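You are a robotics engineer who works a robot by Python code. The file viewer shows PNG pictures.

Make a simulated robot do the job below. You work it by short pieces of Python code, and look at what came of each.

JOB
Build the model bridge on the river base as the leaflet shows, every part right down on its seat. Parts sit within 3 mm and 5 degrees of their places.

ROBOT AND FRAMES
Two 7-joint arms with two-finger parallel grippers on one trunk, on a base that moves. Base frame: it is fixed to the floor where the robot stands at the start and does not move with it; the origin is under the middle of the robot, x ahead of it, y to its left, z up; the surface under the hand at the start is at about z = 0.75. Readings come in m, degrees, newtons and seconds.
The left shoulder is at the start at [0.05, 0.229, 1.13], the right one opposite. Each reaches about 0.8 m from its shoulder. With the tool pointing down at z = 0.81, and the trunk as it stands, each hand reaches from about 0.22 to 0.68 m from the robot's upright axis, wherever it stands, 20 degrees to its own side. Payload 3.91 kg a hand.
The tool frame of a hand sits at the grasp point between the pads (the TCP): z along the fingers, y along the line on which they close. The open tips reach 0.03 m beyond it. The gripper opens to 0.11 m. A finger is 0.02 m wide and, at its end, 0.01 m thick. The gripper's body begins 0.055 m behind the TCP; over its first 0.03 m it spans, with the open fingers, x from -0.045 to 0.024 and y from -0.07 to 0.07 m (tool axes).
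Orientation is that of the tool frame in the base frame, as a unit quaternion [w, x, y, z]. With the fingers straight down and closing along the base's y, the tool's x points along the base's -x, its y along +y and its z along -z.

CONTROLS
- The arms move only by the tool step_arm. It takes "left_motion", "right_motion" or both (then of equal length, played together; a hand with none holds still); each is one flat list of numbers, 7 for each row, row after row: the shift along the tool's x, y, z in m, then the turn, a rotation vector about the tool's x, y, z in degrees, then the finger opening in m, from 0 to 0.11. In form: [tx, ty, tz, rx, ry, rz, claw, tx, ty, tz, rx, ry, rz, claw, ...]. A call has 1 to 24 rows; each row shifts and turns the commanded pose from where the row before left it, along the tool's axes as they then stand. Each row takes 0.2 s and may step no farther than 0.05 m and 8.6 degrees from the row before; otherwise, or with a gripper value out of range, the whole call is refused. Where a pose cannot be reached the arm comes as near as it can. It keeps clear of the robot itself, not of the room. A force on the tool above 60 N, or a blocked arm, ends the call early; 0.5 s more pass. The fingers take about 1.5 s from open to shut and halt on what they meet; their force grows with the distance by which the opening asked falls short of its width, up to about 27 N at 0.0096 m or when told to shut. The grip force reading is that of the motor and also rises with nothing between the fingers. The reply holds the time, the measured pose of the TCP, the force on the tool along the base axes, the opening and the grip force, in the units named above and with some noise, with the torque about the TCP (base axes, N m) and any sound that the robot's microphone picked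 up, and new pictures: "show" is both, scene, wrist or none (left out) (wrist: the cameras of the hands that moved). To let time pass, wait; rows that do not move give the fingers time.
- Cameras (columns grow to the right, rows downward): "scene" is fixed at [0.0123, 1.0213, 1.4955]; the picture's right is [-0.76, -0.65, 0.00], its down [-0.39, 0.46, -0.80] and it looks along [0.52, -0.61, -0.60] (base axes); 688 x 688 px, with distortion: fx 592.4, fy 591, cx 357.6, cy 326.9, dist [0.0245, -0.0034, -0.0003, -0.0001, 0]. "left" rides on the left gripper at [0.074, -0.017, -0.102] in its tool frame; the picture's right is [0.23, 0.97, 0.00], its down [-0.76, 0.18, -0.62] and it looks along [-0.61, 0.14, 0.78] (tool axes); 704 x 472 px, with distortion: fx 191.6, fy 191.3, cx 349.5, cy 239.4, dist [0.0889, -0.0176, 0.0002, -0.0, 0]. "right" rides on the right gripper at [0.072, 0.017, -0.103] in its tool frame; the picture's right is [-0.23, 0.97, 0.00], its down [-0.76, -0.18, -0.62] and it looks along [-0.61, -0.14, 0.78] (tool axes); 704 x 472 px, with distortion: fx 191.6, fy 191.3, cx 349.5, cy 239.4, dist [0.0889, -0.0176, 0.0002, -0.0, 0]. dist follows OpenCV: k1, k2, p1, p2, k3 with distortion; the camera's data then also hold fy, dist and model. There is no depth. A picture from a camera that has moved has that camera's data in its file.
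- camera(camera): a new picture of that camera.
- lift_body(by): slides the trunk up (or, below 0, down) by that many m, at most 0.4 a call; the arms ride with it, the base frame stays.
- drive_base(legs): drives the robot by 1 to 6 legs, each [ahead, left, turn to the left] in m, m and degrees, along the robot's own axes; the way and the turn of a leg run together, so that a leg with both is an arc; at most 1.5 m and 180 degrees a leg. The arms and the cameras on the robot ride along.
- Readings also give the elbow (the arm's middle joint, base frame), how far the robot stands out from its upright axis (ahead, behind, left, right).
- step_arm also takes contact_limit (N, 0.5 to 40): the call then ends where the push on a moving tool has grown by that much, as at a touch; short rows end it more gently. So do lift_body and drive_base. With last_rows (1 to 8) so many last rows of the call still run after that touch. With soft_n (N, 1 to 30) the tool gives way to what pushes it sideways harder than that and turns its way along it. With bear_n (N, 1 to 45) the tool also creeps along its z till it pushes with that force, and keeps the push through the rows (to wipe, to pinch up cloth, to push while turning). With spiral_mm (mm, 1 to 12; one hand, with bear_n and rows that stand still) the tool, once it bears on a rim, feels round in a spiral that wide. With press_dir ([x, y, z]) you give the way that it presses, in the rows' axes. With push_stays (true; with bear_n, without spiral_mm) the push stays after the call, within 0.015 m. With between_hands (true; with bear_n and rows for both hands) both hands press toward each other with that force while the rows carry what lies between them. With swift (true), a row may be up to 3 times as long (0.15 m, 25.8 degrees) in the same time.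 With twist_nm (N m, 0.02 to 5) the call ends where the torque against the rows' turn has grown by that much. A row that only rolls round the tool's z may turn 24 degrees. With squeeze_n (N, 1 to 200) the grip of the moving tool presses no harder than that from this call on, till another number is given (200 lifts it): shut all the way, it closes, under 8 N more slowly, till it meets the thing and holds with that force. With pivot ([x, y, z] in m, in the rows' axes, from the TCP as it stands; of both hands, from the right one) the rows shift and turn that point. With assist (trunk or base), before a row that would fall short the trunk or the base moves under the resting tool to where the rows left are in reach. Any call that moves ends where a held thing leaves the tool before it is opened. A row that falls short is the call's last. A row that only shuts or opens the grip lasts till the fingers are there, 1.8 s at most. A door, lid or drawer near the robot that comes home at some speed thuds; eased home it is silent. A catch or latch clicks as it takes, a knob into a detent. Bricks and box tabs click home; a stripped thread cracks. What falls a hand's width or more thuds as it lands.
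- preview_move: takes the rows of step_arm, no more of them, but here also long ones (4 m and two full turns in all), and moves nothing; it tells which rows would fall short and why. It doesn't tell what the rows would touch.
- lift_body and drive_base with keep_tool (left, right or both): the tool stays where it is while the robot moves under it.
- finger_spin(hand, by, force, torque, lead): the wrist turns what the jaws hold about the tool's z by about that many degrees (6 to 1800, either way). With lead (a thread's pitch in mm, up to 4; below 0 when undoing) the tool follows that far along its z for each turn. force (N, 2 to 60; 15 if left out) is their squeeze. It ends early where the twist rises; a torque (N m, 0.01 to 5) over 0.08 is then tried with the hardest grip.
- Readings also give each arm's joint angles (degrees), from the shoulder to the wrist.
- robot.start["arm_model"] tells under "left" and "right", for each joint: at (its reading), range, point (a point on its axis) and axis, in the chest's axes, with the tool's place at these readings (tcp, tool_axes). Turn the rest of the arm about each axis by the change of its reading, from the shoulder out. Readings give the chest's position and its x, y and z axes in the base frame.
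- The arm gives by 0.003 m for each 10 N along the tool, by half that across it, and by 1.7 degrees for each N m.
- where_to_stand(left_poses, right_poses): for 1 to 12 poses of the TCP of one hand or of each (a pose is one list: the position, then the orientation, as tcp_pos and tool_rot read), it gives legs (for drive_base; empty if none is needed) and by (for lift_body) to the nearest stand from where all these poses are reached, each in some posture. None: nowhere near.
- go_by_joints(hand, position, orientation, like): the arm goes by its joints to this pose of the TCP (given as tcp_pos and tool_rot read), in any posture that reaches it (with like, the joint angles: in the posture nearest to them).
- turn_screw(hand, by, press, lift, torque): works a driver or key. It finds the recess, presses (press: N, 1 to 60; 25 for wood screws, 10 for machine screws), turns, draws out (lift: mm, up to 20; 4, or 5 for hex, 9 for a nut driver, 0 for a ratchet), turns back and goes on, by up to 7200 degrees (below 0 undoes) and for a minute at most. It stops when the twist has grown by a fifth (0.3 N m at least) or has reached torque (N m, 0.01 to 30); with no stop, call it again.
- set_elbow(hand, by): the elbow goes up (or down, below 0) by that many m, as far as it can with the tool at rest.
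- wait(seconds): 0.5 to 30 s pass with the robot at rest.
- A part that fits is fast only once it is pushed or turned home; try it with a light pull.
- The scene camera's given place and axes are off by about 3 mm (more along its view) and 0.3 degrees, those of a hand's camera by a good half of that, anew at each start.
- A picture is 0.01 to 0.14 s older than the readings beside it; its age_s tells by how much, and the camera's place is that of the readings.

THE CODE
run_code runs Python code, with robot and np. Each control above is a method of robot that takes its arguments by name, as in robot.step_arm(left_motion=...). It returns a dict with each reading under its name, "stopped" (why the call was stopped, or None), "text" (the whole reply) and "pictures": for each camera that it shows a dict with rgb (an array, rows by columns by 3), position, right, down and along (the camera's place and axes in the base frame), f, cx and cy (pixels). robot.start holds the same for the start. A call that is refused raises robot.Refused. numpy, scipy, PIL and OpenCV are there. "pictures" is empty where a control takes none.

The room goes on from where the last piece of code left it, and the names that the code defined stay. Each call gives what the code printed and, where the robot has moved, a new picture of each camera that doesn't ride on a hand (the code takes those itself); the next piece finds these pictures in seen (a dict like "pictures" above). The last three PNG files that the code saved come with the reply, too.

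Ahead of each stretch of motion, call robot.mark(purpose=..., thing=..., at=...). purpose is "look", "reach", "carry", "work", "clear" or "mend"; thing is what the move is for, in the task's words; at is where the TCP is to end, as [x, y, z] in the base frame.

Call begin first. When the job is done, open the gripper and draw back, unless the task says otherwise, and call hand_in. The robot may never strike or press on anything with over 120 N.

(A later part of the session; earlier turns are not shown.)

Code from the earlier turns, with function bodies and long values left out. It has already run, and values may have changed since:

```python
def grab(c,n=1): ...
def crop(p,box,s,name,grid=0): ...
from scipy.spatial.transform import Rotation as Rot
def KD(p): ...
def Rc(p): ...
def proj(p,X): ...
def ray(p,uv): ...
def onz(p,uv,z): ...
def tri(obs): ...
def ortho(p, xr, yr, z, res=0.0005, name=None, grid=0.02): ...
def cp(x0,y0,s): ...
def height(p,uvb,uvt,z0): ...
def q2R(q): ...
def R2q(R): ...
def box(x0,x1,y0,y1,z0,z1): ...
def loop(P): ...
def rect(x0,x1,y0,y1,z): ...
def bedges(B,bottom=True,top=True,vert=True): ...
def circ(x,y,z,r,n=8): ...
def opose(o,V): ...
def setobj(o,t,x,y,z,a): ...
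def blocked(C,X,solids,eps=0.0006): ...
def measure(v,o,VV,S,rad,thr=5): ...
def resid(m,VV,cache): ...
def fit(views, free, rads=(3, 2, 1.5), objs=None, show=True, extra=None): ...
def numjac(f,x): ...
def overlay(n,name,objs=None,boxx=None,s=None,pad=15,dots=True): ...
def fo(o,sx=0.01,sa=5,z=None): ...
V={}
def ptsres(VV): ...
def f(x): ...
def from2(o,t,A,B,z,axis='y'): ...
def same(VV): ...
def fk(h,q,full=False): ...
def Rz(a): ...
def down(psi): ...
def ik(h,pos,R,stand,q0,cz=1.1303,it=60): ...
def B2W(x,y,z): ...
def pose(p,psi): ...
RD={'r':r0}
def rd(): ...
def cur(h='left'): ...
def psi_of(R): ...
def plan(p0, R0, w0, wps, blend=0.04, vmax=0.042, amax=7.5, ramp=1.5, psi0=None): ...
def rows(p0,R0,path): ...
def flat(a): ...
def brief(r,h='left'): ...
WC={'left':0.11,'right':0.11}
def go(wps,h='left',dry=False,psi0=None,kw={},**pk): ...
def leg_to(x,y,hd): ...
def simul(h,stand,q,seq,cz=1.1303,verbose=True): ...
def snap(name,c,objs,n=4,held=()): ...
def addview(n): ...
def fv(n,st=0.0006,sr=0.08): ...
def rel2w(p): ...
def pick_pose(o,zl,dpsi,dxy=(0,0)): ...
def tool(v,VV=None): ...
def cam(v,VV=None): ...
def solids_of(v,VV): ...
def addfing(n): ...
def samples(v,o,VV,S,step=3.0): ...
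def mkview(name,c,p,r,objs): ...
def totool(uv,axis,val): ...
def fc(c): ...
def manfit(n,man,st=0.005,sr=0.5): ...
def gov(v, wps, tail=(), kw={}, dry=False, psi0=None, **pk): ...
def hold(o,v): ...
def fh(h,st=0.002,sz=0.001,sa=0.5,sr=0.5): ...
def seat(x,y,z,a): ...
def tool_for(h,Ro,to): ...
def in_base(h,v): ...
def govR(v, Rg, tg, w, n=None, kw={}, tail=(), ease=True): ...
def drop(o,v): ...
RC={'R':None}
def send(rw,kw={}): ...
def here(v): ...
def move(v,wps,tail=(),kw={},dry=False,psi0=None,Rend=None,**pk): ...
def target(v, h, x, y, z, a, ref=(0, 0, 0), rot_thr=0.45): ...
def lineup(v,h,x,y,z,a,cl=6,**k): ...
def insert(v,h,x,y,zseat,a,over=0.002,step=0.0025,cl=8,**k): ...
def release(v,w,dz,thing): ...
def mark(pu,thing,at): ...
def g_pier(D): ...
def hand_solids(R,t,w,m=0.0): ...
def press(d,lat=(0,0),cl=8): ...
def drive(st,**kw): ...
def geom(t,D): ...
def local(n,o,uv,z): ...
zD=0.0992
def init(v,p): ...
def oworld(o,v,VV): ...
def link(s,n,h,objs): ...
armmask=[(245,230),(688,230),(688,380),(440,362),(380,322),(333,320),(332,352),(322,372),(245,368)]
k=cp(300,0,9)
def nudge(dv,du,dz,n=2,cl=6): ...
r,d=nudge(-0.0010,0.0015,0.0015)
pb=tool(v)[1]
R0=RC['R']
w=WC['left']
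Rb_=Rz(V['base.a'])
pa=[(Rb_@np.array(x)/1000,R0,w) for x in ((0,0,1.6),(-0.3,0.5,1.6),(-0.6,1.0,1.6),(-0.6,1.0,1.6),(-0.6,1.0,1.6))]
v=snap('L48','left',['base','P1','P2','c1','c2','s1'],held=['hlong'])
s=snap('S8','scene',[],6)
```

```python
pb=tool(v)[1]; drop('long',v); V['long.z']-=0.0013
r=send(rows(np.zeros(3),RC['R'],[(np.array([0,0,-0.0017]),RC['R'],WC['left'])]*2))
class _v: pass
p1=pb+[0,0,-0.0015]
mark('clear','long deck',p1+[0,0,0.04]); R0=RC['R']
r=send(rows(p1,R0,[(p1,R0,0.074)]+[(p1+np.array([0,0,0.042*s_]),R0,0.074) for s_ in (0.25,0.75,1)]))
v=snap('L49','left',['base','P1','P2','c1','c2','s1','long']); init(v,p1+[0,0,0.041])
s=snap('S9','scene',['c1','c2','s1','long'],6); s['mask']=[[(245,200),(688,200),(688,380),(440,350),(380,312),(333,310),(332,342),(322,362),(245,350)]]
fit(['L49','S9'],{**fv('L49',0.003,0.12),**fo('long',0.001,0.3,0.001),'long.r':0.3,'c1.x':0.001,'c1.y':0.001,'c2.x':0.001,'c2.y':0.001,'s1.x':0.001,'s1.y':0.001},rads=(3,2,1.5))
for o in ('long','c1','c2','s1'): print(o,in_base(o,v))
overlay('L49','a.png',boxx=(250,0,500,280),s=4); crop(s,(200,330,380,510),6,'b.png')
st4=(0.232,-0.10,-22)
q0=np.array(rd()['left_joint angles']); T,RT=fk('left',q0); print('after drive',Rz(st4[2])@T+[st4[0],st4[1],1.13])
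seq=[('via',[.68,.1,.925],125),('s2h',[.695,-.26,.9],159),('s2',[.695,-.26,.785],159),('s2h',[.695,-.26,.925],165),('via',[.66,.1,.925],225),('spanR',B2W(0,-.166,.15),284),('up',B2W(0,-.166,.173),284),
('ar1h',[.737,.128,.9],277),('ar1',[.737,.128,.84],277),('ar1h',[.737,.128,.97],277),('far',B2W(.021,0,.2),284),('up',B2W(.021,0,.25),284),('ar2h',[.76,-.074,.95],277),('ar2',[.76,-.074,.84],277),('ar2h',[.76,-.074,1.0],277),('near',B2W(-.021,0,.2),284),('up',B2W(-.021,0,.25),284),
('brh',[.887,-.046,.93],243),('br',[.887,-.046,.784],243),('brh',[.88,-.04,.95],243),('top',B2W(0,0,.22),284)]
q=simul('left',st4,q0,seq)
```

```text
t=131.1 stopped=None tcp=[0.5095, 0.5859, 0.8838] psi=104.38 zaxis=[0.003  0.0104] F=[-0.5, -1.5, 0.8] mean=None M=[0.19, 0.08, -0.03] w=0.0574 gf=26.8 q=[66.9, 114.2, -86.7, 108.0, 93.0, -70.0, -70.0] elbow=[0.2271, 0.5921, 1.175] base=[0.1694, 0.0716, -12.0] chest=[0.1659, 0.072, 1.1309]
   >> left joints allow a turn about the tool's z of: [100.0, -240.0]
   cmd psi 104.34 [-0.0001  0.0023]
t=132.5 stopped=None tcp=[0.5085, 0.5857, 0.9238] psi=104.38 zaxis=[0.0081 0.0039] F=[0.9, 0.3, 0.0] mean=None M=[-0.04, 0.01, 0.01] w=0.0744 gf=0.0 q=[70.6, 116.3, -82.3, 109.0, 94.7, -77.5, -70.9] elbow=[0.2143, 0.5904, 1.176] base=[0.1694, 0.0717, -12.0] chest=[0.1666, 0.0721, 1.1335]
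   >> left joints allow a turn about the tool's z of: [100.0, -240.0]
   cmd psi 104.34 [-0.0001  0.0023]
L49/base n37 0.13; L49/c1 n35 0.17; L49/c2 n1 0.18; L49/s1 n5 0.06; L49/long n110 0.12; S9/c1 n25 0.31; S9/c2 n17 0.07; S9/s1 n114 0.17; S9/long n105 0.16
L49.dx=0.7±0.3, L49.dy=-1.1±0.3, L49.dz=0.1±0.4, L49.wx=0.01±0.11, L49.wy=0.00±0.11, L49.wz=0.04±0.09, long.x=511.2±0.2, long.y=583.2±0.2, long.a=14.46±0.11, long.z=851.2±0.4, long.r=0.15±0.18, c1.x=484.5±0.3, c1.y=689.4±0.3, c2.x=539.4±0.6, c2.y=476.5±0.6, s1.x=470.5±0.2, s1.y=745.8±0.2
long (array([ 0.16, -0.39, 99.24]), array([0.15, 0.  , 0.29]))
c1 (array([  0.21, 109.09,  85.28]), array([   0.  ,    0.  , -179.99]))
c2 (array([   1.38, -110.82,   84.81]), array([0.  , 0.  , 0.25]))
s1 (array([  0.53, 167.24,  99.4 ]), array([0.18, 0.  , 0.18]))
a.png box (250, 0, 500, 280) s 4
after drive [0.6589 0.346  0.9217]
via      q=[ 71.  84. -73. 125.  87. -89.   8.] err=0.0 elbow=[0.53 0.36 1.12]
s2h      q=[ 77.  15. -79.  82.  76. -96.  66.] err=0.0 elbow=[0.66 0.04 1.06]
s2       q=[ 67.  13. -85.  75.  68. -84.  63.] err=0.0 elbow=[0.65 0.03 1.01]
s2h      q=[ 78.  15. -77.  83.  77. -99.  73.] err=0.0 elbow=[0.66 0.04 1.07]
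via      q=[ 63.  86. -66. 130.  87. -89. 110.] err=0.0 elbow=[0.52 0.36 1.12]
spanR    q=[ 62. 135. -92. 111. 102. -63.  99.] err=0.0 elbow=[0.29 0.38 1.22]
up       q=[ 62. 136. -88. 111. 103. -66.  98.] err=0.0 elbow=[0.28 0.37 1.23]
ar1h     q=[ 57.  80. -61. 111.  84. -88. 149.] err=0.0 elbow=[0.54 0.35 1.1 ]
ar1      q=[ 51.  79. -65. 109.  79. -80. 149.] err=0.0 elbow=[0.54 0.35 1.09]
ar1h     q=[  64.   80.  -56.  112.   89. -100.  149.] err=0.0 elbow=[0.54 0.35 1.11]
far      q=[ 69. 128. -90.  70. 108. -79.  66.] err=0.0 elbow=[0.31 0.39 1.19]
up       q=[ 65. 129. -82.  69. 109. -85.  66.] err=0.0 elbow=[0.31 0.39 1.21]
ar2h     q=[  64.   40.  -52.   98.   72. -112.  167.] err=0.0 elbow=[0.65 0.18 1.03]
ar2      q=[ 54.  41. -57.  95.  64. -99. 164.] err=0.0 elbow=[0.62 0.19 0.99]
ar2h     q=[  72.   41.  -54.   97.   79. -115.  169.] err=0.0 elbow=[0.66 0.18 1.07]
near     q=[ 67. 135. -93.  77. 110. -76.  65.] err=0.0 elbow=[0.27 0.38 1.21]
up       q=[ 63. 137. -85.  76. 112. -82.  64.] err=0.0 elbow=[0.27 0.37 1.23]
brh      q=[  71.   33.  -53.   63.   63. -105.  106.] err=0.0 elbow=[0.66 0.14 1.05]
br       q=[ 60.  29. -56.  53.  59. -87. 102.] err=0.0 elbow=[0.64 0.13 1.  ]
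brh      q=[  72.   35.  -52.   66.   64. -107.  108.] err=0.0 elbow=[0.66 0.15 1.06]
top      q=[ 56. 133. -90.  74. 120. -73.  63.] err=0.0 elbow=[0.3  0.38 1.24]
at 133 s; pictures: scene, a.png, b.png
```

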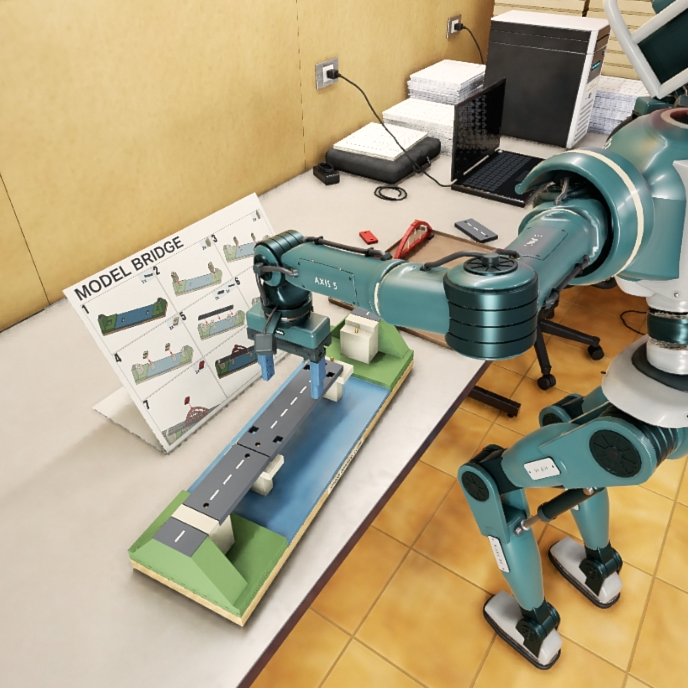

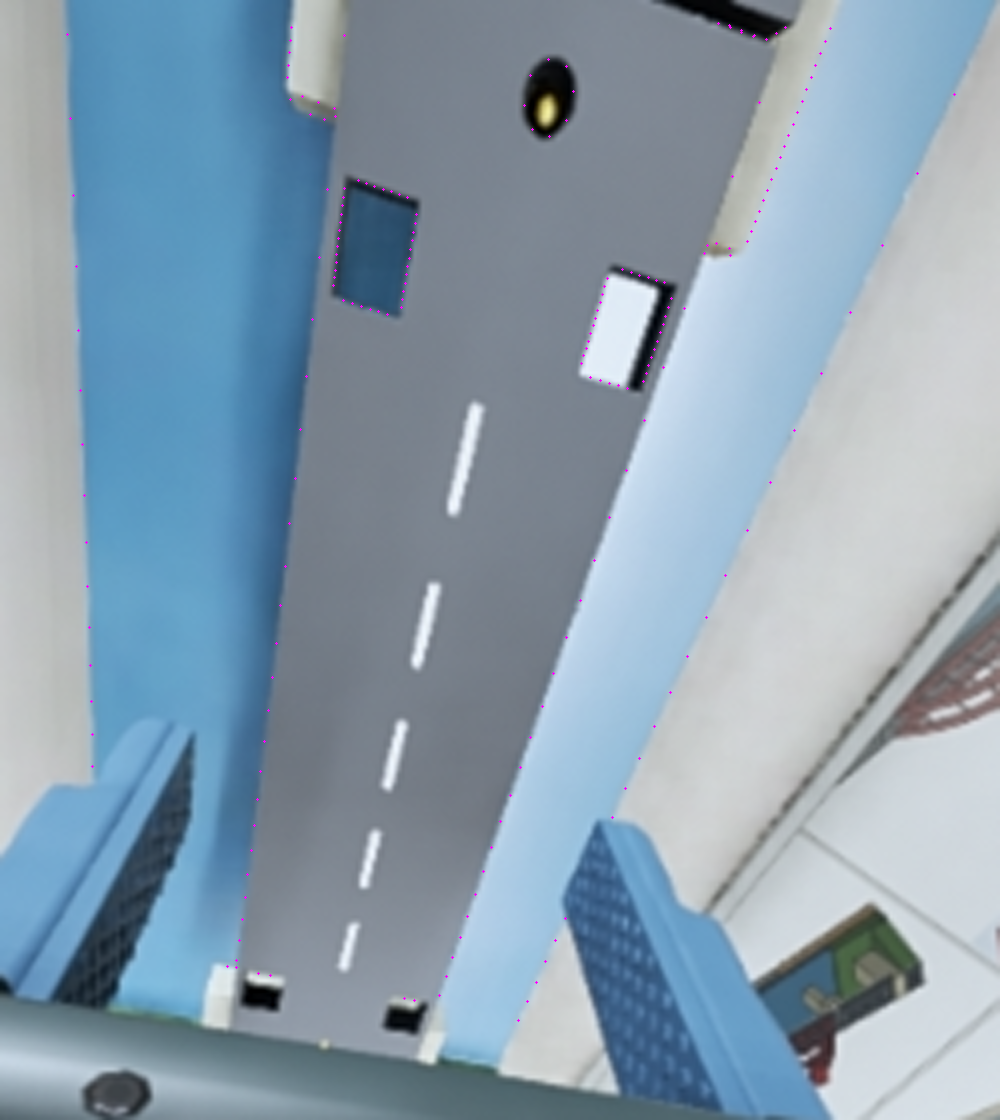

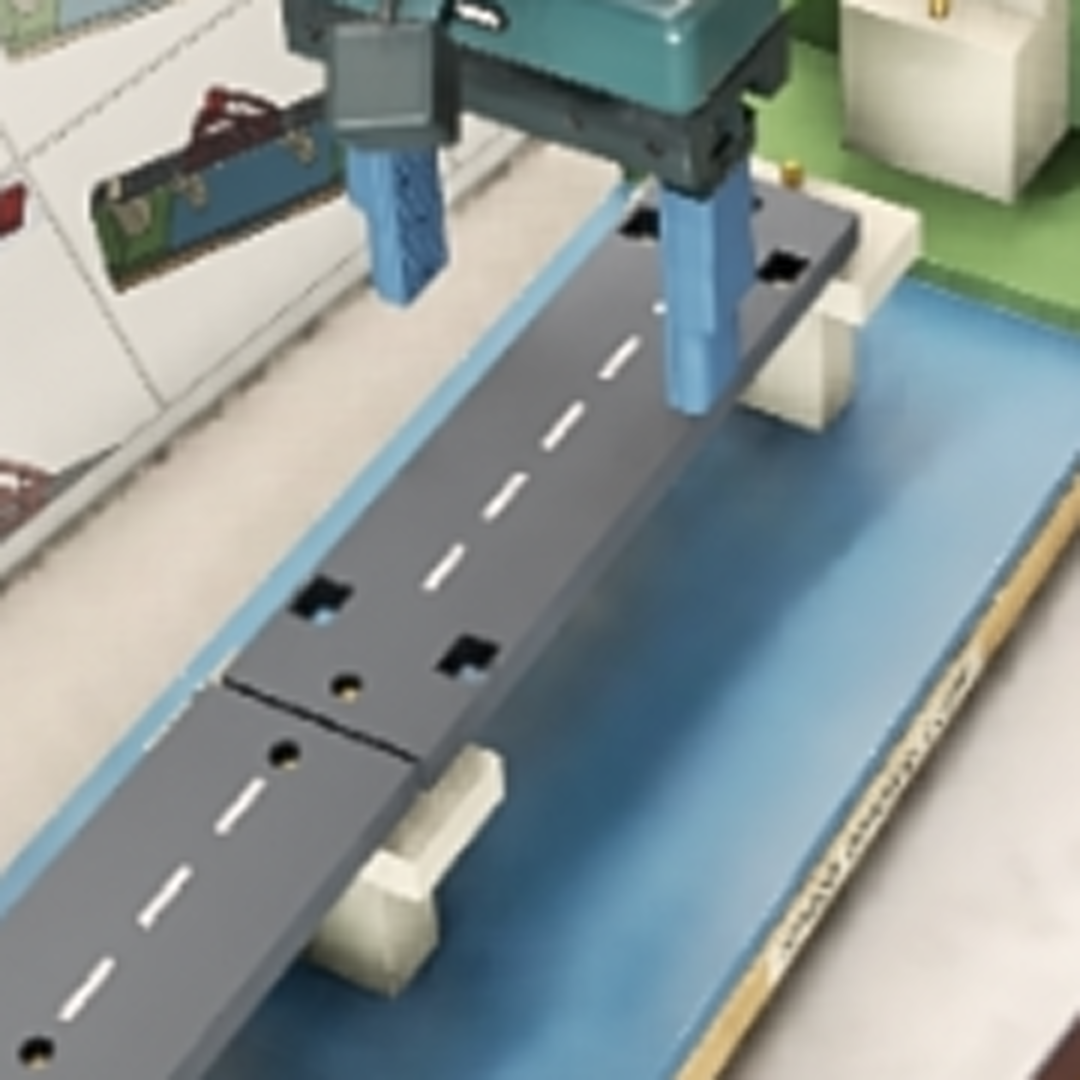

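```python
gA,psA=pick_pose('s2',0.032,90); print(gA,psA)
mark('reach','second short deck',gA)
r=drive(st4)
v=snap('L50','left',['base','A1','c2','P1','long']); 
fit(['L50'],{**fv('L50',0.002,0.12)},rads=(5,3,2))
overlay('L50','a.png',boxx=(0,0,704,330),s=2)
wps=[(gA+[-0.004,0.06,0.13],psA-6,0.078),(gA+[0,0,0.075],psA,0.078),(gA+[0,0,0.036],psA,0.078)]
pa=move(v,wps,dry=True,psi0=94,blend=[0.05,0.02],ramp=2); print(np.array([np.r_[p,psi_of(R)] for p,R,w in pa]))
```

```text
[ 0.695  -0.2606  0.7844] 159.27425715124795
[0.1102, -0.1461, -10.0]
t=134.5 stopped=None tcp=[0.6564, 0.3492, 0.924] psi=94.37 zaxis=[0.0084 0.0031] F=[0.3, -0.5, 0.7] mean=None M=[-0.01, -0.01, 0.0] w=0.0744 gf=0.0 q=[70.5, 116.3, -82.3, 108.9, 94.7, -77.5, -70.9] elbow=[0.3657, 0.4049, 1.1751] base=[0.2298, -0.1, -22.2] chest=[0.2291, -0.098, 1.1324]
   cmd psi 94.14
L50/base n223 0.24; L50/A1 n154 0.18
L50.dx=-0.6±0.2, L50.dy=-0.9±0.2, L50.dz=0.1±0.3, L50.wx=0.03±0.08, L50.wy=-0.03±0.07, L50.wz=0.03±0.07
a.png box (0, 0, 704, 330) s 2
18 rows; every row is in reach
[[  0.6572   0.3373   0.9249  95.2612]
 [  0.6591   0.3063   0.9243  98.6101]
 [  0.6617   0.2649   0.9235 103.0753]
 [  0.6643   0.2235   0.9227 107.5405]
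 [  0.6669   0.1821   0.9219 112.0057]
 [  0.6695   0.1406   0.921  116.4709]
 [  0.6721   0.0992   0.9202 120.936 ]
 [  0.6748   0.0578   0.9194 125.4012]
 [  0.6774   0.0164   0.9186 129.8664]
 [  0.68    -0.025    0.9178 134.3316]
 [  0.6826  -0.0664   0.917  138.7968]
 [  0.6852  -0.1078   0.9162 143.262 ]
 [  0.6878  -0.1492   0.9154 147.7272]
 [  0.6904  -0.1901   0.9095 152.0905]
 [  0.6928  -0.2265   0.8904 155.8588]
 [  0.6947  -0.2554   0.861  158.75  ]
 [  0.695   -0.2606   0.8307 159.2743]
 [  0.695   -0.2606   0.8204 159.2743]]
at 135 s; pictures: scene, a.png
```

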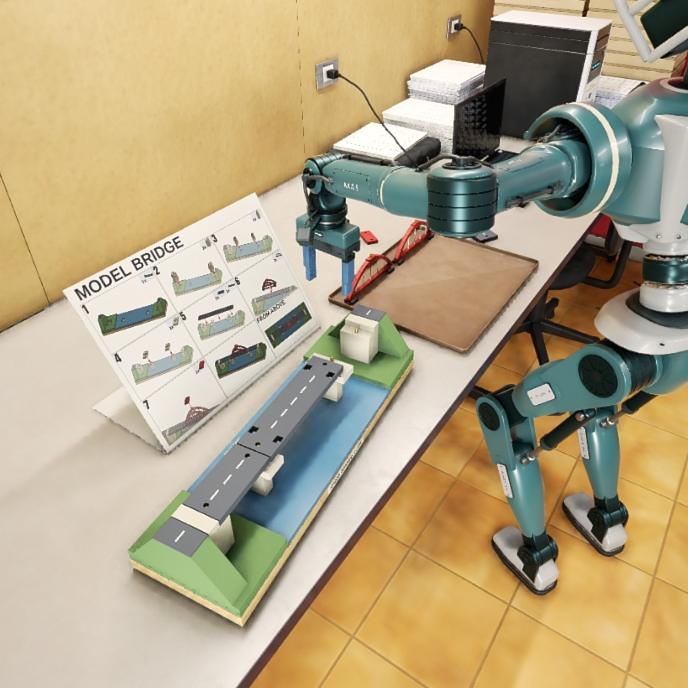

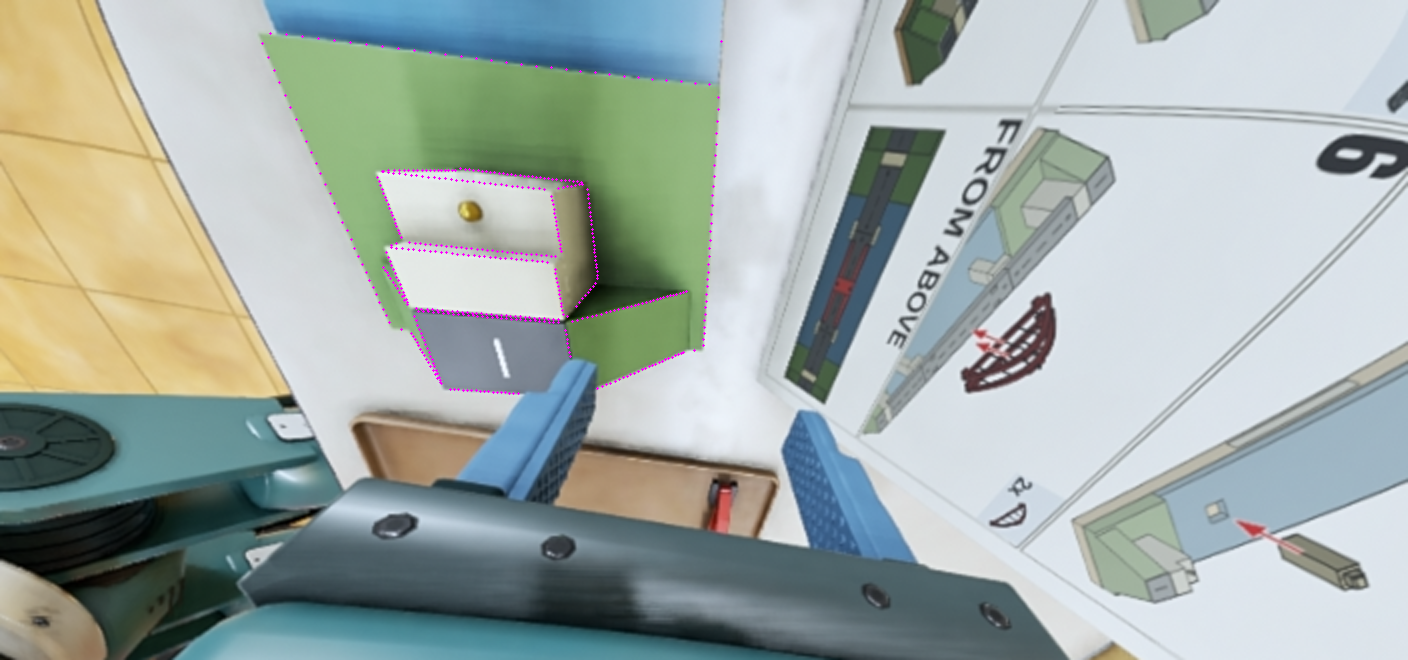

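```python
RC['R']=Rz(0.19)@RC['R']
snap('S10','scene',['base','A1','A2','P1','P2','c1','c2','s1','long'],8)
r=move(v,wps,psi0=94,blend=[0.05,0.02],ramp=2)
v=snap('L51','left',['s2']); print(tool(v)[1])
fit(['L51','S2'],{**fv('L51',0.0015,0.1),**fo('s2',0.002,1)},objs=['s2'],rads=(5,3,2,1.5)); print(tool(v))
overlay('L51','a.png',boxx=(0,0,704,330),s=2)
```

```text
t=138.6 stopped=None tcp=[0.696, -0.2598, 0.8185] psi=159.13 zaxis=[0.0109 0.0041] F=[-0.3, -0.4, 0.0] mean=None M=[-0.04, -0.01, 0.0] w=0.0783 gf=0.0 q=[70.2, 13.6, -83.4, 77.5, 70.2, -87.7, 64.2] elbow=[0.6525, 0.0362, 1.0284] base=[0.23, -0.1005, -22.2] chest=[0.2299, -0.0992, 1.1289]
   >> left joints allow a turn about the tool's z of: [230.0, -150.0]
   cmd psi 159.27 [0. 0.]
[ 0.696  -0.2594  0.82  ]
L51/s2 n130 0.19; S2/s2 n39 0.11
L51.dx=0.3±0.8, L51.dy=0.5±0.7, L51.dz=0.3±0.4, L51.wx=0.01±0.10, L51.wy=0.01±0.10, L51.wz=0.00±0.10, s2.x=694.8±0.8, s2.y=-260.8±0.6, s2.a=69.22±0.23
(array([[-0.934 ,  0.357 ,  0.0114],
       [ 0.3571,  0.9341,  0.0032],
       [-0.0095,  0.0071, -0.9999]]), array([ 0.6962, -0.2589,  0.8204]))
a.png box (0, 0, 704, 330) s 2
at 139 s; pictures: scene, a.png
```

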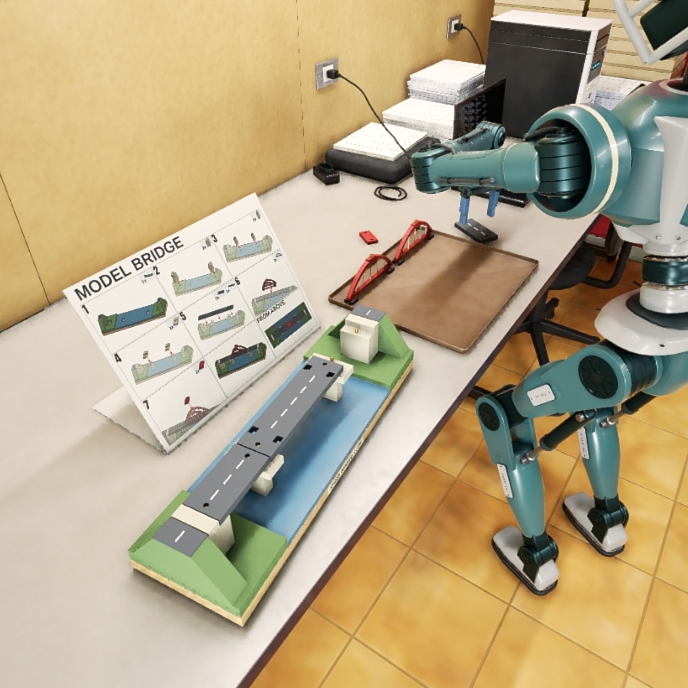

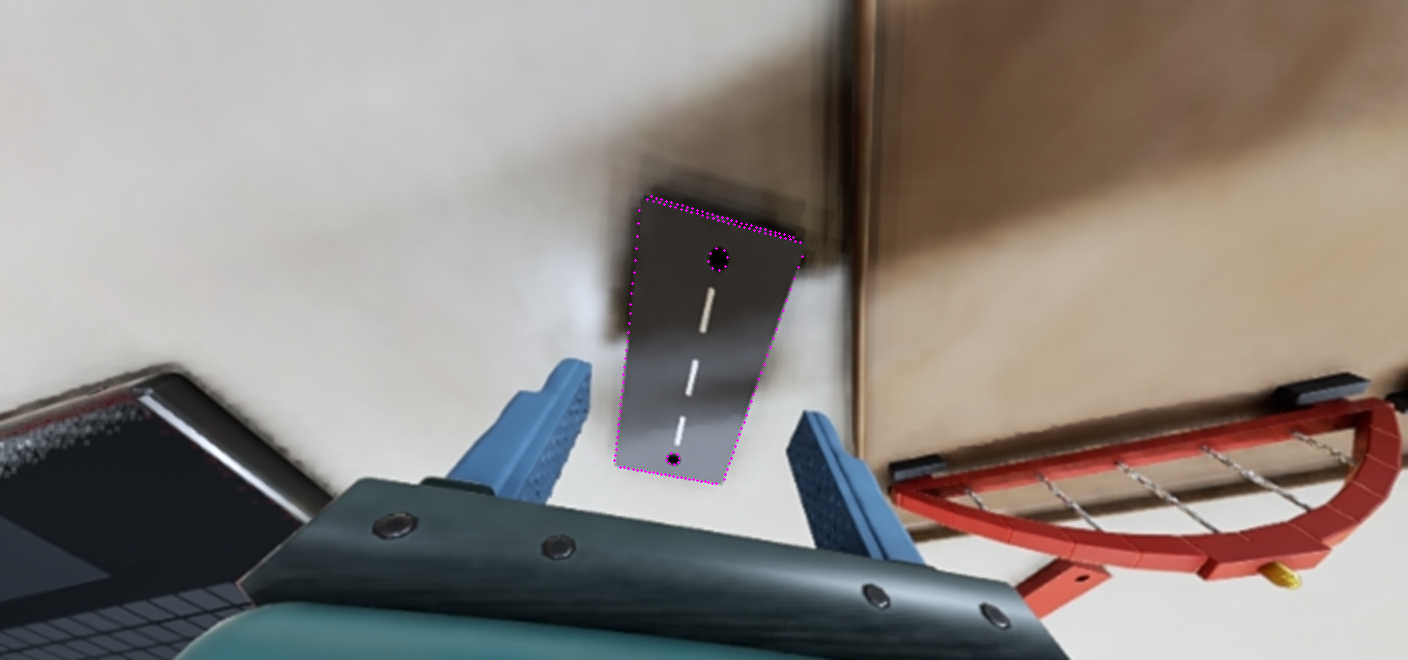

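```python
RC['R']=Rot.from_rotvec([0.0018,-0.0055,0]).as_matrix()@RC['R']; print(RC['R'][:,2])
gA,psA=pick_pose('s2',0.0325,90); print(gA,psA)
r=move(v,[(gA+[0,0,0.024],psA,0.072),(gA,psA,0.072)],tail=[0.04],vmax=0.014,blend=0.008)
v=snap('L52','left',['s2']); init(v,gA)
fit(['L52'],fv('L52',0.002,0.12),rads=(4,3,2))
h=hold('s2',v); fit(['L52'],fh(h),objs=[h],rads=(2,1.5))
overlay('L52','b.png',boxx=(200,60,520,300)); print(tool(v))
Rg,tg=tool_for(h,*seat(0.0006,-0.1673,0.120,-0.6)); print(tg,psi_of(Rg))
p0=here(v)
wps=[(np.r_[p0[:2]+[-0.004,0.006],0.925],157,0.04),(np.array([0.645,0.12,0.93]),125,0.04),(np.r_[tg[:2]+[0.006,-0.02],0.93],psi_of(Rg),0.04),(tg,psi_of(Rg),0.04)]
pa=move(v,wps,dry=True,blend=[0.06,0.1,0.03],ramp=2.5,Rend=Rg,vmax=0.045); print(np.array([np.r_[p,psi_of(R)] for p,R,w in pa]))
```

```text
[ 0.0055  0.0018 -1.    ]
[ 0.6948 -0.2608  0.7849] 159.22458321966386
t=140.6 stopped=None tcp=[0.6943, -0.2619, 0.7848] psi=159.02 zaxis=[ 0.0079 -0.0015] F=[-0.3, -0.5, -0.6] mean=None M=[0.0, 0.01, 0.0] w=0.057 gf=27.0 q=[67.0, 12.3, -84.6, 74.1, 67.9, -84.2, 62.9] elbow=[0.6407, 0.0343, 1.0138] base=[0.23, -0.1005, -22.2] chest=[0.2299, -0.0992, 1.1289]
   >> left joints allow a turn about the tool's z of: [230.0, -150.0]
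   cmd psi 159.22 [0. 0.]
L52/s2 n97 0.28
L52.dx=-1.1±0.2, L52.dy=1.3±0.2, L52.dz=0.1±0.6, L52.wx=0.00±0.12, L52.wy=-0.01±0.12, L52.wz=0.04±0.11
L52/hs2 n93 0.23
hs2.x=0.4±0.2, hs2.y=-0.2±0.2, hs2.z=33.6±0.5, hs2.a=90.09±0.23, hs2.r=180.42±0.45, hs2.p=-0.14±0.49
b.png box (200, 60, 520, 300) s 4
(array([[-0.9343,  0.3564,  0.0073],
       [ 0.3564,  0.9343, -0.0009],
       [-0.0071,  0.0018, -1.    ]]), array([ 0.6949, -0.2607,  0.7858]))
[0.5526 0.4214 0.9056] 103.6528263217134
21 rows; every row is in reach
[[  0.6947  -0.2603   0.7946 159.084 ]
 [  0.6939  -0.2592   0.821  158.6622]
 [  0.6927  -0.2573   0.865  157.9591]
 [  0.6901  -0.2441   0.9062 156.328 ]
 [  0.685   -0.2059   0.9251 152.8424]
 [  0.6796  -0.1623   0.9262 149.1048]
 [  0.6742  -0.1185   0.9268 145.3718]
 [  0.6689  -0.0748   0.9274 141.6388]
 [  0.6635  -0.0311   0.928  137.9057]
 [  0.6582   0.0126   0.9286 134.1727]
 [  0.6522   0.0562   0.9291 130.476 ]
 [  0.6447   0.0996   0.9295 126.888 ]
 [  0.6354   0.1427   0.9298 123.4168]
 [  0.6245   0.1853   0.93   120.0678]
 [  0.612    0.2276   0.93   116.8409]
 [  0.5991   0.2697   0.93   113.647 ]
 [  0.5861   0.3118   0.93   110.453 ]
 [  0.5732   0.3539   0.93   107.2591]
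 [  0.5604   0.3958   0.9272 104.2527]
 [  0.5543   0.4159   0.9123 103.6528]
 [  0.5526   0.4214   0.9056 103.6528]]
at 141 s; pictures: scene, b.png
```

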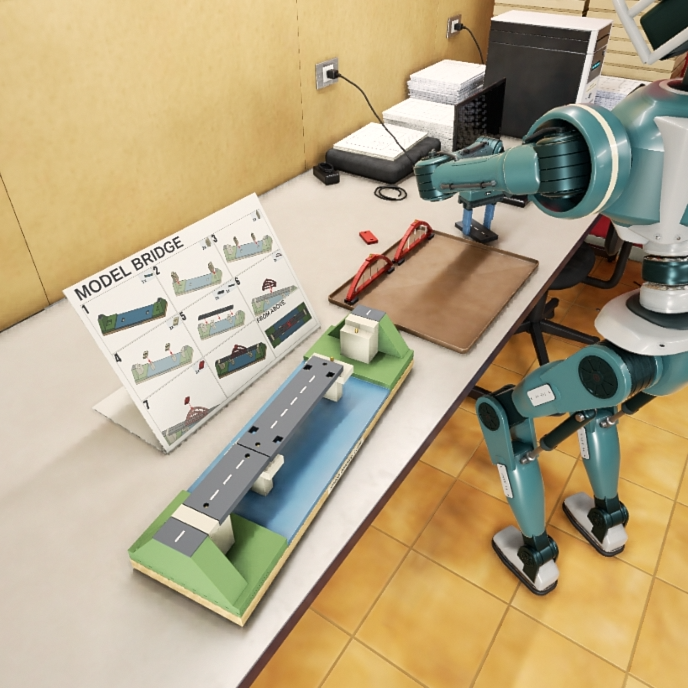

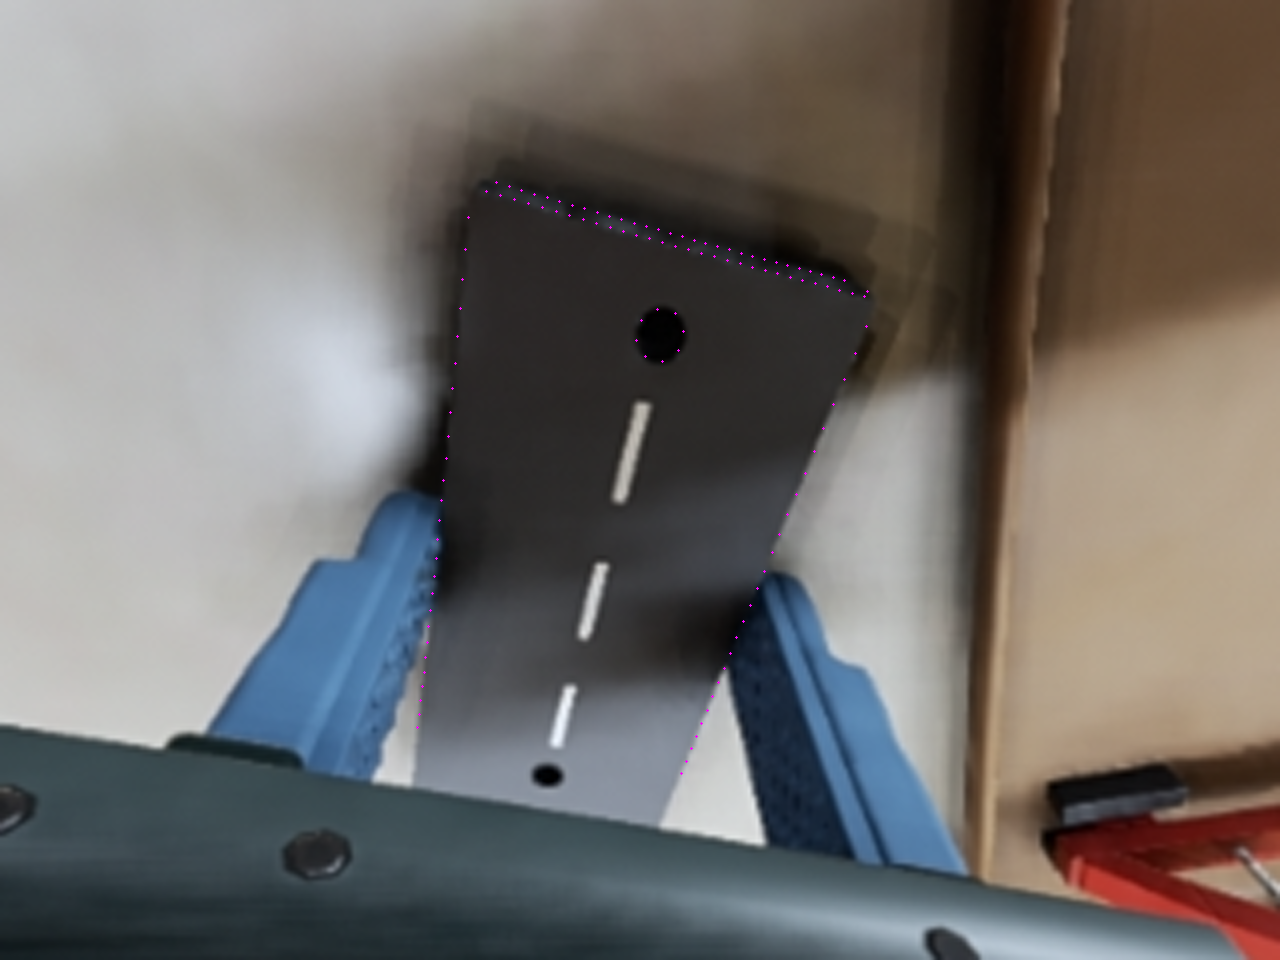

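```python
mark('carry','second short deck',tool_for('hs2',*seat(0.0005,-0.167,zD,0))[1])
r=move(v,wps,blend=[0.06,0.1,0.03],ramp=2.5,Rend=Rg,vmax=0.045)
v=snap('L53','left',['base','A1','P1','c2','long'],held=['hs2']); print(tool(v)[1],tg)
fit(['L53'],{**fv('L53',0.002,0.12),**fh('hs2',0.0005,0.0005,0.3,0.4)},rads=(5,3,2,1.5))
print(in_base('hs2',v))
overlay('L53','a.png',boxx=(150,0,600,310),s=3)
s=snap('S11','scene',[],6); crop(s,(270,290,420,420),7,'b.png')
```

```text
t=145.3 stopped=None tcp=[0.5539, 0.4202, 0.9021] psi=103.81 zaxis=[ 0.0079 -0.0062] F=[-0.4, 0.0, -0.7] mean=None M=[0.01, -0.03, 0.0] w=0.057 gf=26.9 q=[72.2, 134.6, -94.0, 110.8, 96.5, -69.6, -79.6] elbow=[0.2685, 0.3852, 1.1921] base=[0.23, -0.1005, -22.2] chest=[0.2299, -0.0988, 1.1327]
   >> left joints allow a turn about the tool's z of: [90.0, -290.0]
   cmd psi 103.65 [ 0.0041 -0.0066]
[0.5539 0.4189 0.9027] [0.5526 0.4214 0.9056]
L53/base n81 0.19; L53/c2 n52 0.69; L53/long n104 0.27; L53/hs2 n118 0.55
L53.dx=0.2±0.2, L53.dy=-0.3±0.1, L53.dz=0.4±0.2, L53.wx=-0.04±0.09, L53.wy=0.01±0.09, L53.wz=0.04±0.07, hs2.x=0.9±0.1, hs2.y=-0.2±0.2, hs2.z=33.5±0.4, hs2.a=90.15±0.18, hs2.r=180.25±0.35, hs2.p=-0.12±0.39
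(array([   1.43, -169.89,  117.62]), array([-0.21, -0.12, -0.39]))
a.png box (150, 0, 600, 310) s 3
at 145 s; pictures: scene, a.png, b.png
```

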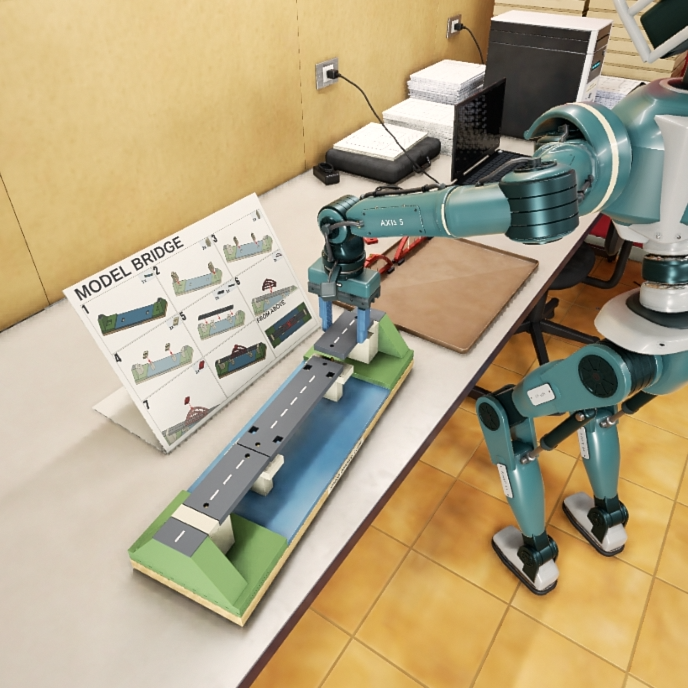

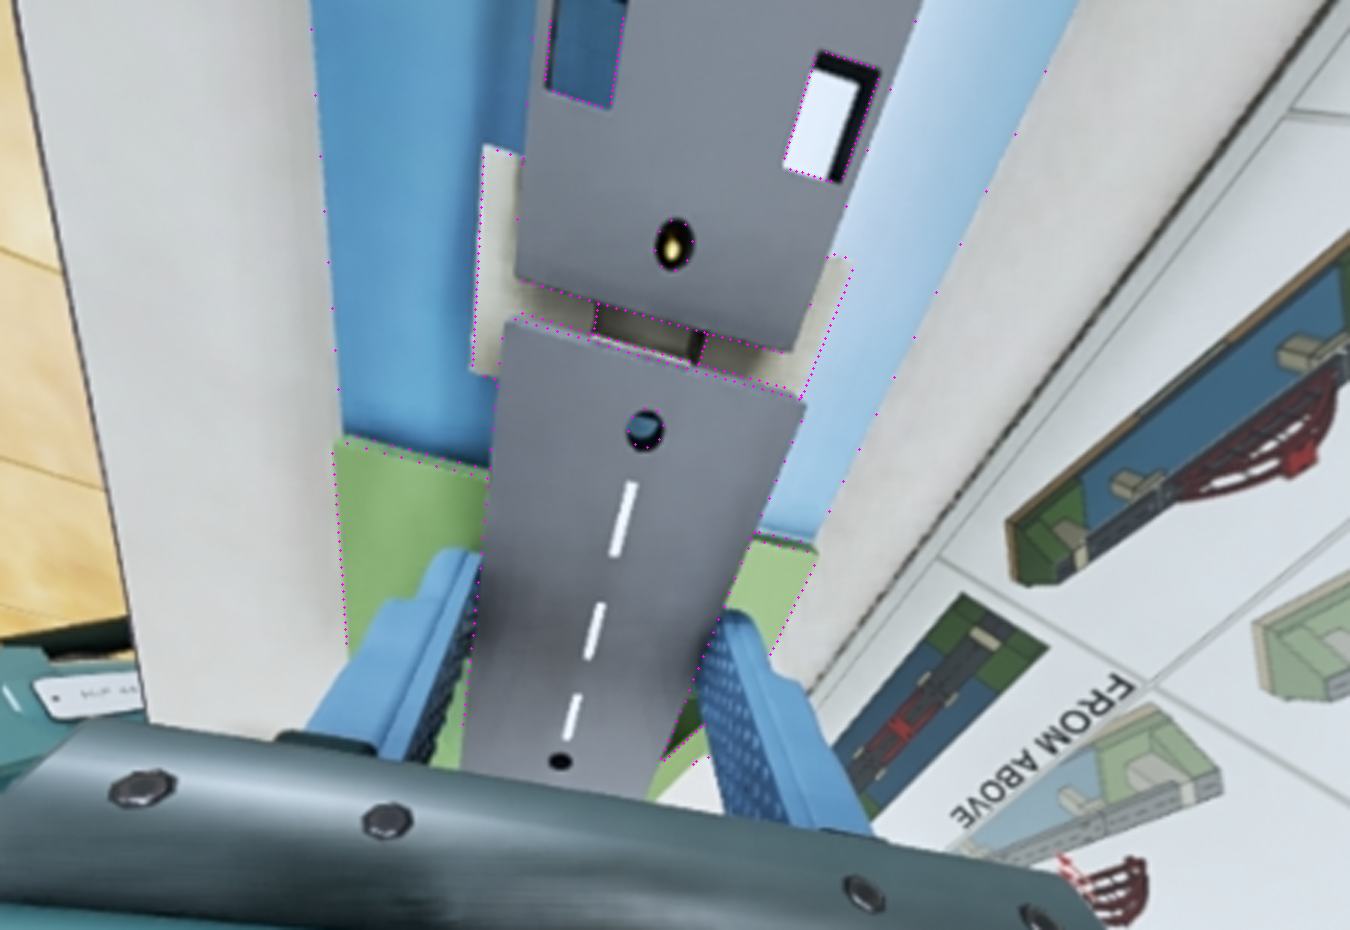

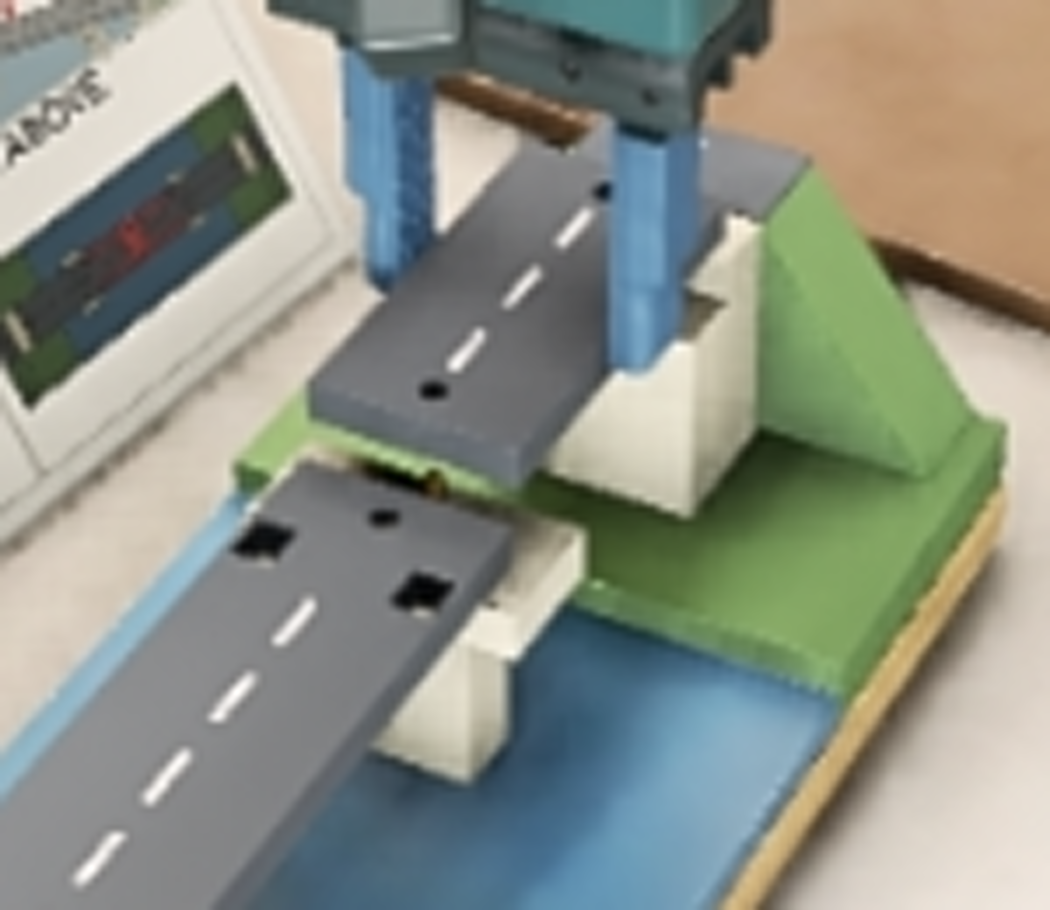

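```python
k3=cp(150,0,3)
print([local('L39','hs1',k3(*p_),V['dh']) for p_ in ((630,490),(613,565),(600,608),(587,666),(575,702),(567,747))])
k3b=cp(200,0,3); print([local('L44','hlong',k3b(*p_),V['dh']) for p_ in ((522,318),(498,422),(480,485),(464,559),(451,604),(437,661))])
_geom2=geom
def geom(t,D):
    S,E=_geom2(t,D)
    if t in('short','long'):
        pre='ds' if t=='short' else 'dl'; n=(-1,0,1) if t=='short' else (-2,-1,0,1,2); X=[]
        for i in n: X+=rect(-D['dw'],D['dw'],i*D[pre+'p']-D[pre+'h'],i*D[pre+'p']+D[pre+'h'],D['dh'])
        for a_,b_ in list(X):
            pass
        E=np.r_[E,np.array(X)]
    return S,E
V.update(dw=0.0012,dsp=0.0283,dsh=0.0083,dlp=0.0283,dlh=0.0083)
fit(['L39','L41','L42','L44','L45','L49'],{'dw':0.0005,'dsp':0.002,'dsh':0.001,'dlp':0.002,'dlh':0.001},objs=['hs1','s1','hlong','long'],rads=(3,2,1.5))
V['hs2.x']=0.0003
fit(['L53'],{**fv('L53',0.002,0.12),**fh('hs2',0.001,0.0005,0.3,0.4),**fo('c2',0.001,0.5)},rads=(2,1.5,1.2))
print(in_base('hs2',v),in_base('c2',v))
overlay('L53','a.png',boxx=(295,35,445,215),s=6)
```

```text
[array([-0.2, 35.6, 11.4]), array([ 0.3, 19.2, 11.4]), array([-0.2,  8.1, 11.4]), array([ 0.2, -8.7, 11.4]), array([ -0.5, -20.7,  11.4]), array([  0.5, -37.1,  11.4])]
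[array([-0.3, 63.9, 11.4]), array([ 0.1, 47.7, 11.4]), array([-0.3, 35.8, 11.4]), array([ 0.3, 19.7, 11.4]), array([ 0. ,  8.1, 11.4]), array([ 0.2, -8.3, 11.4])]
L39/hs1 n153 0.24; L41/hs1 n153 0.16; L42/s1 n171 0.25; L44/hlong n166 0.18; L45/hlong n167 0.16; L49/s1 n5 0.06; L49/long n164 0.13
dw=1.2±0.0, dsp=27.6±0.3, dsh=8.2±0.2, dlp=27.9±0.1, dlh=8.1±0.1
L53/base n79 0.14; L53/c2 n50 0.14; L53/long n103 0.24; L53/hs2 n140 0.19
L53.dx=0.1±0.2, L53.dy=-0.4±0.1, L53.dz=0.7±0.2, L53.wx=0.02±0.09, L53.wy=-0.01±0.08, L53.wz=0.03±0.07, hs2.x=0.4±0.1, hs2.y=-0.2±0.1, hs2.z=33.4±0.4, hs2.a=90.11±0.15, hs2.r=180.25±0.34, hs2.p=-0.20±0.38, c2.x=538.8±0.1, c2.y=476.5±0.3, c2.a=14.24±0.38
(array([   1.28, -170.46,  118.03]), array([-0.15, -0.07, -0.38])) (array([   0.83, -110.61,   84.81]), array([0.  , 0.  , 0.07]))
a.png box (295, 35, 445, 215) s 6
at 145 s; pictures: a.png
```

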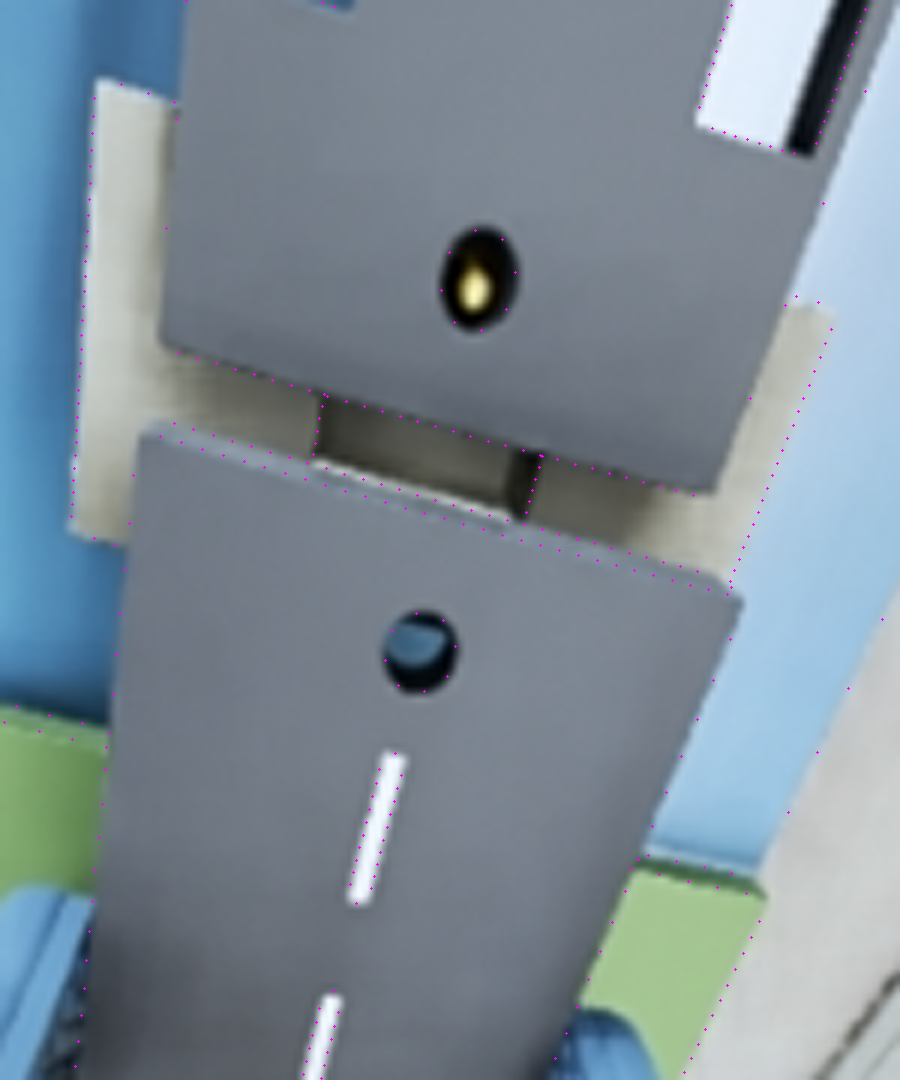

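```python
def lineup(v,h,x,y,z,a,cl=6,**k):
    p0,tg,rv=target(v,h,x,y,z,a,**k); n=int(np.ceil(np.linalg.norm(tg-p0)/0.012))+1; f=np.sin(np.arange(1,n+1)/n*np.pi/2)
    pa=[(p0+(tg-p0)*s,Rot.from_rotvec(rv*s).as_matrix()@RC['R'],WC['left']) for s in f]
    print('shift',np.round((tg-p0)*1000,1),'turn',np.round(np.degrees(rv),2)); RD['tg']=tg
    return send(rows(p0,RC['R'],pa),dict(contact_limit=cl))
r=lineup(v,'hs2',0.0003,-0.1670,0.1125,-0.4)
v=snap('L54','left',['base','A1','P1','c2','long'],held=['hs2']); init(v,RD['tg'])
fit(['L54'],{**fv('L54',0.003,0.12),**fh('hs2',0.0002,0.0003,0.2,0.3)},rads=(3,2,1.5))
print(in_base('hs2',v))
overlay('L54','a.png',boxx=(295,35,445,215),s=6)
```

```text
shift [-1.8  3.1 -5.5] turn [0. 0. 0.]
t=146.1 stopped=None tcp=[0.5488, 0.4231, 0.8974] psi=103.81 zaxis=[ 0.0063 -0.0049] F=[0.7, 0.5, -0.8] mean=None M=[-0.01, 0.03, 0.0] w=0.057 gf=27.3 q=[72.3, 134.6, -95.2, 110.3, 96.2, -68.7, -80.3] elbow=[0.2721, 0.3867, 1.1944] base=[0.23, -0.1005, -22.2] chest=[0.23, -0.0987, 1.1327]
   >> left joints allow a turn about the tool's z of: [90.0, -290.0]
   cmd psi 103.65 [ 0.0041 -0.0066]
L54/base n74 0.16; L54/c2 n54 0.18; L54/long n109 0.24; L54/hs2 n145 0.13
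L54.dx=-0.1±0.1, L54.dy=-1.1±0.1, L54.dz=1.0±0.2, L54.wx=0.04±0.09, L54.wy=0.04±0.09, L54.wz=0.04±0.07, hs2.x=0.4±0.1, hs2.y=-0.2±0.1, hs2.z=33.3±0.3, hs2.a=90.10±0.12, hs2.r=180.28±0.27, hs2.p=-0.25±0.28
(array([  -0.66, -166.64,  112.56]), array([-0.1 , -0.07, -0.35]))
a.png box (295, 35, 445, 215) s 6
at 146 s; pictures: scene, a.png
```

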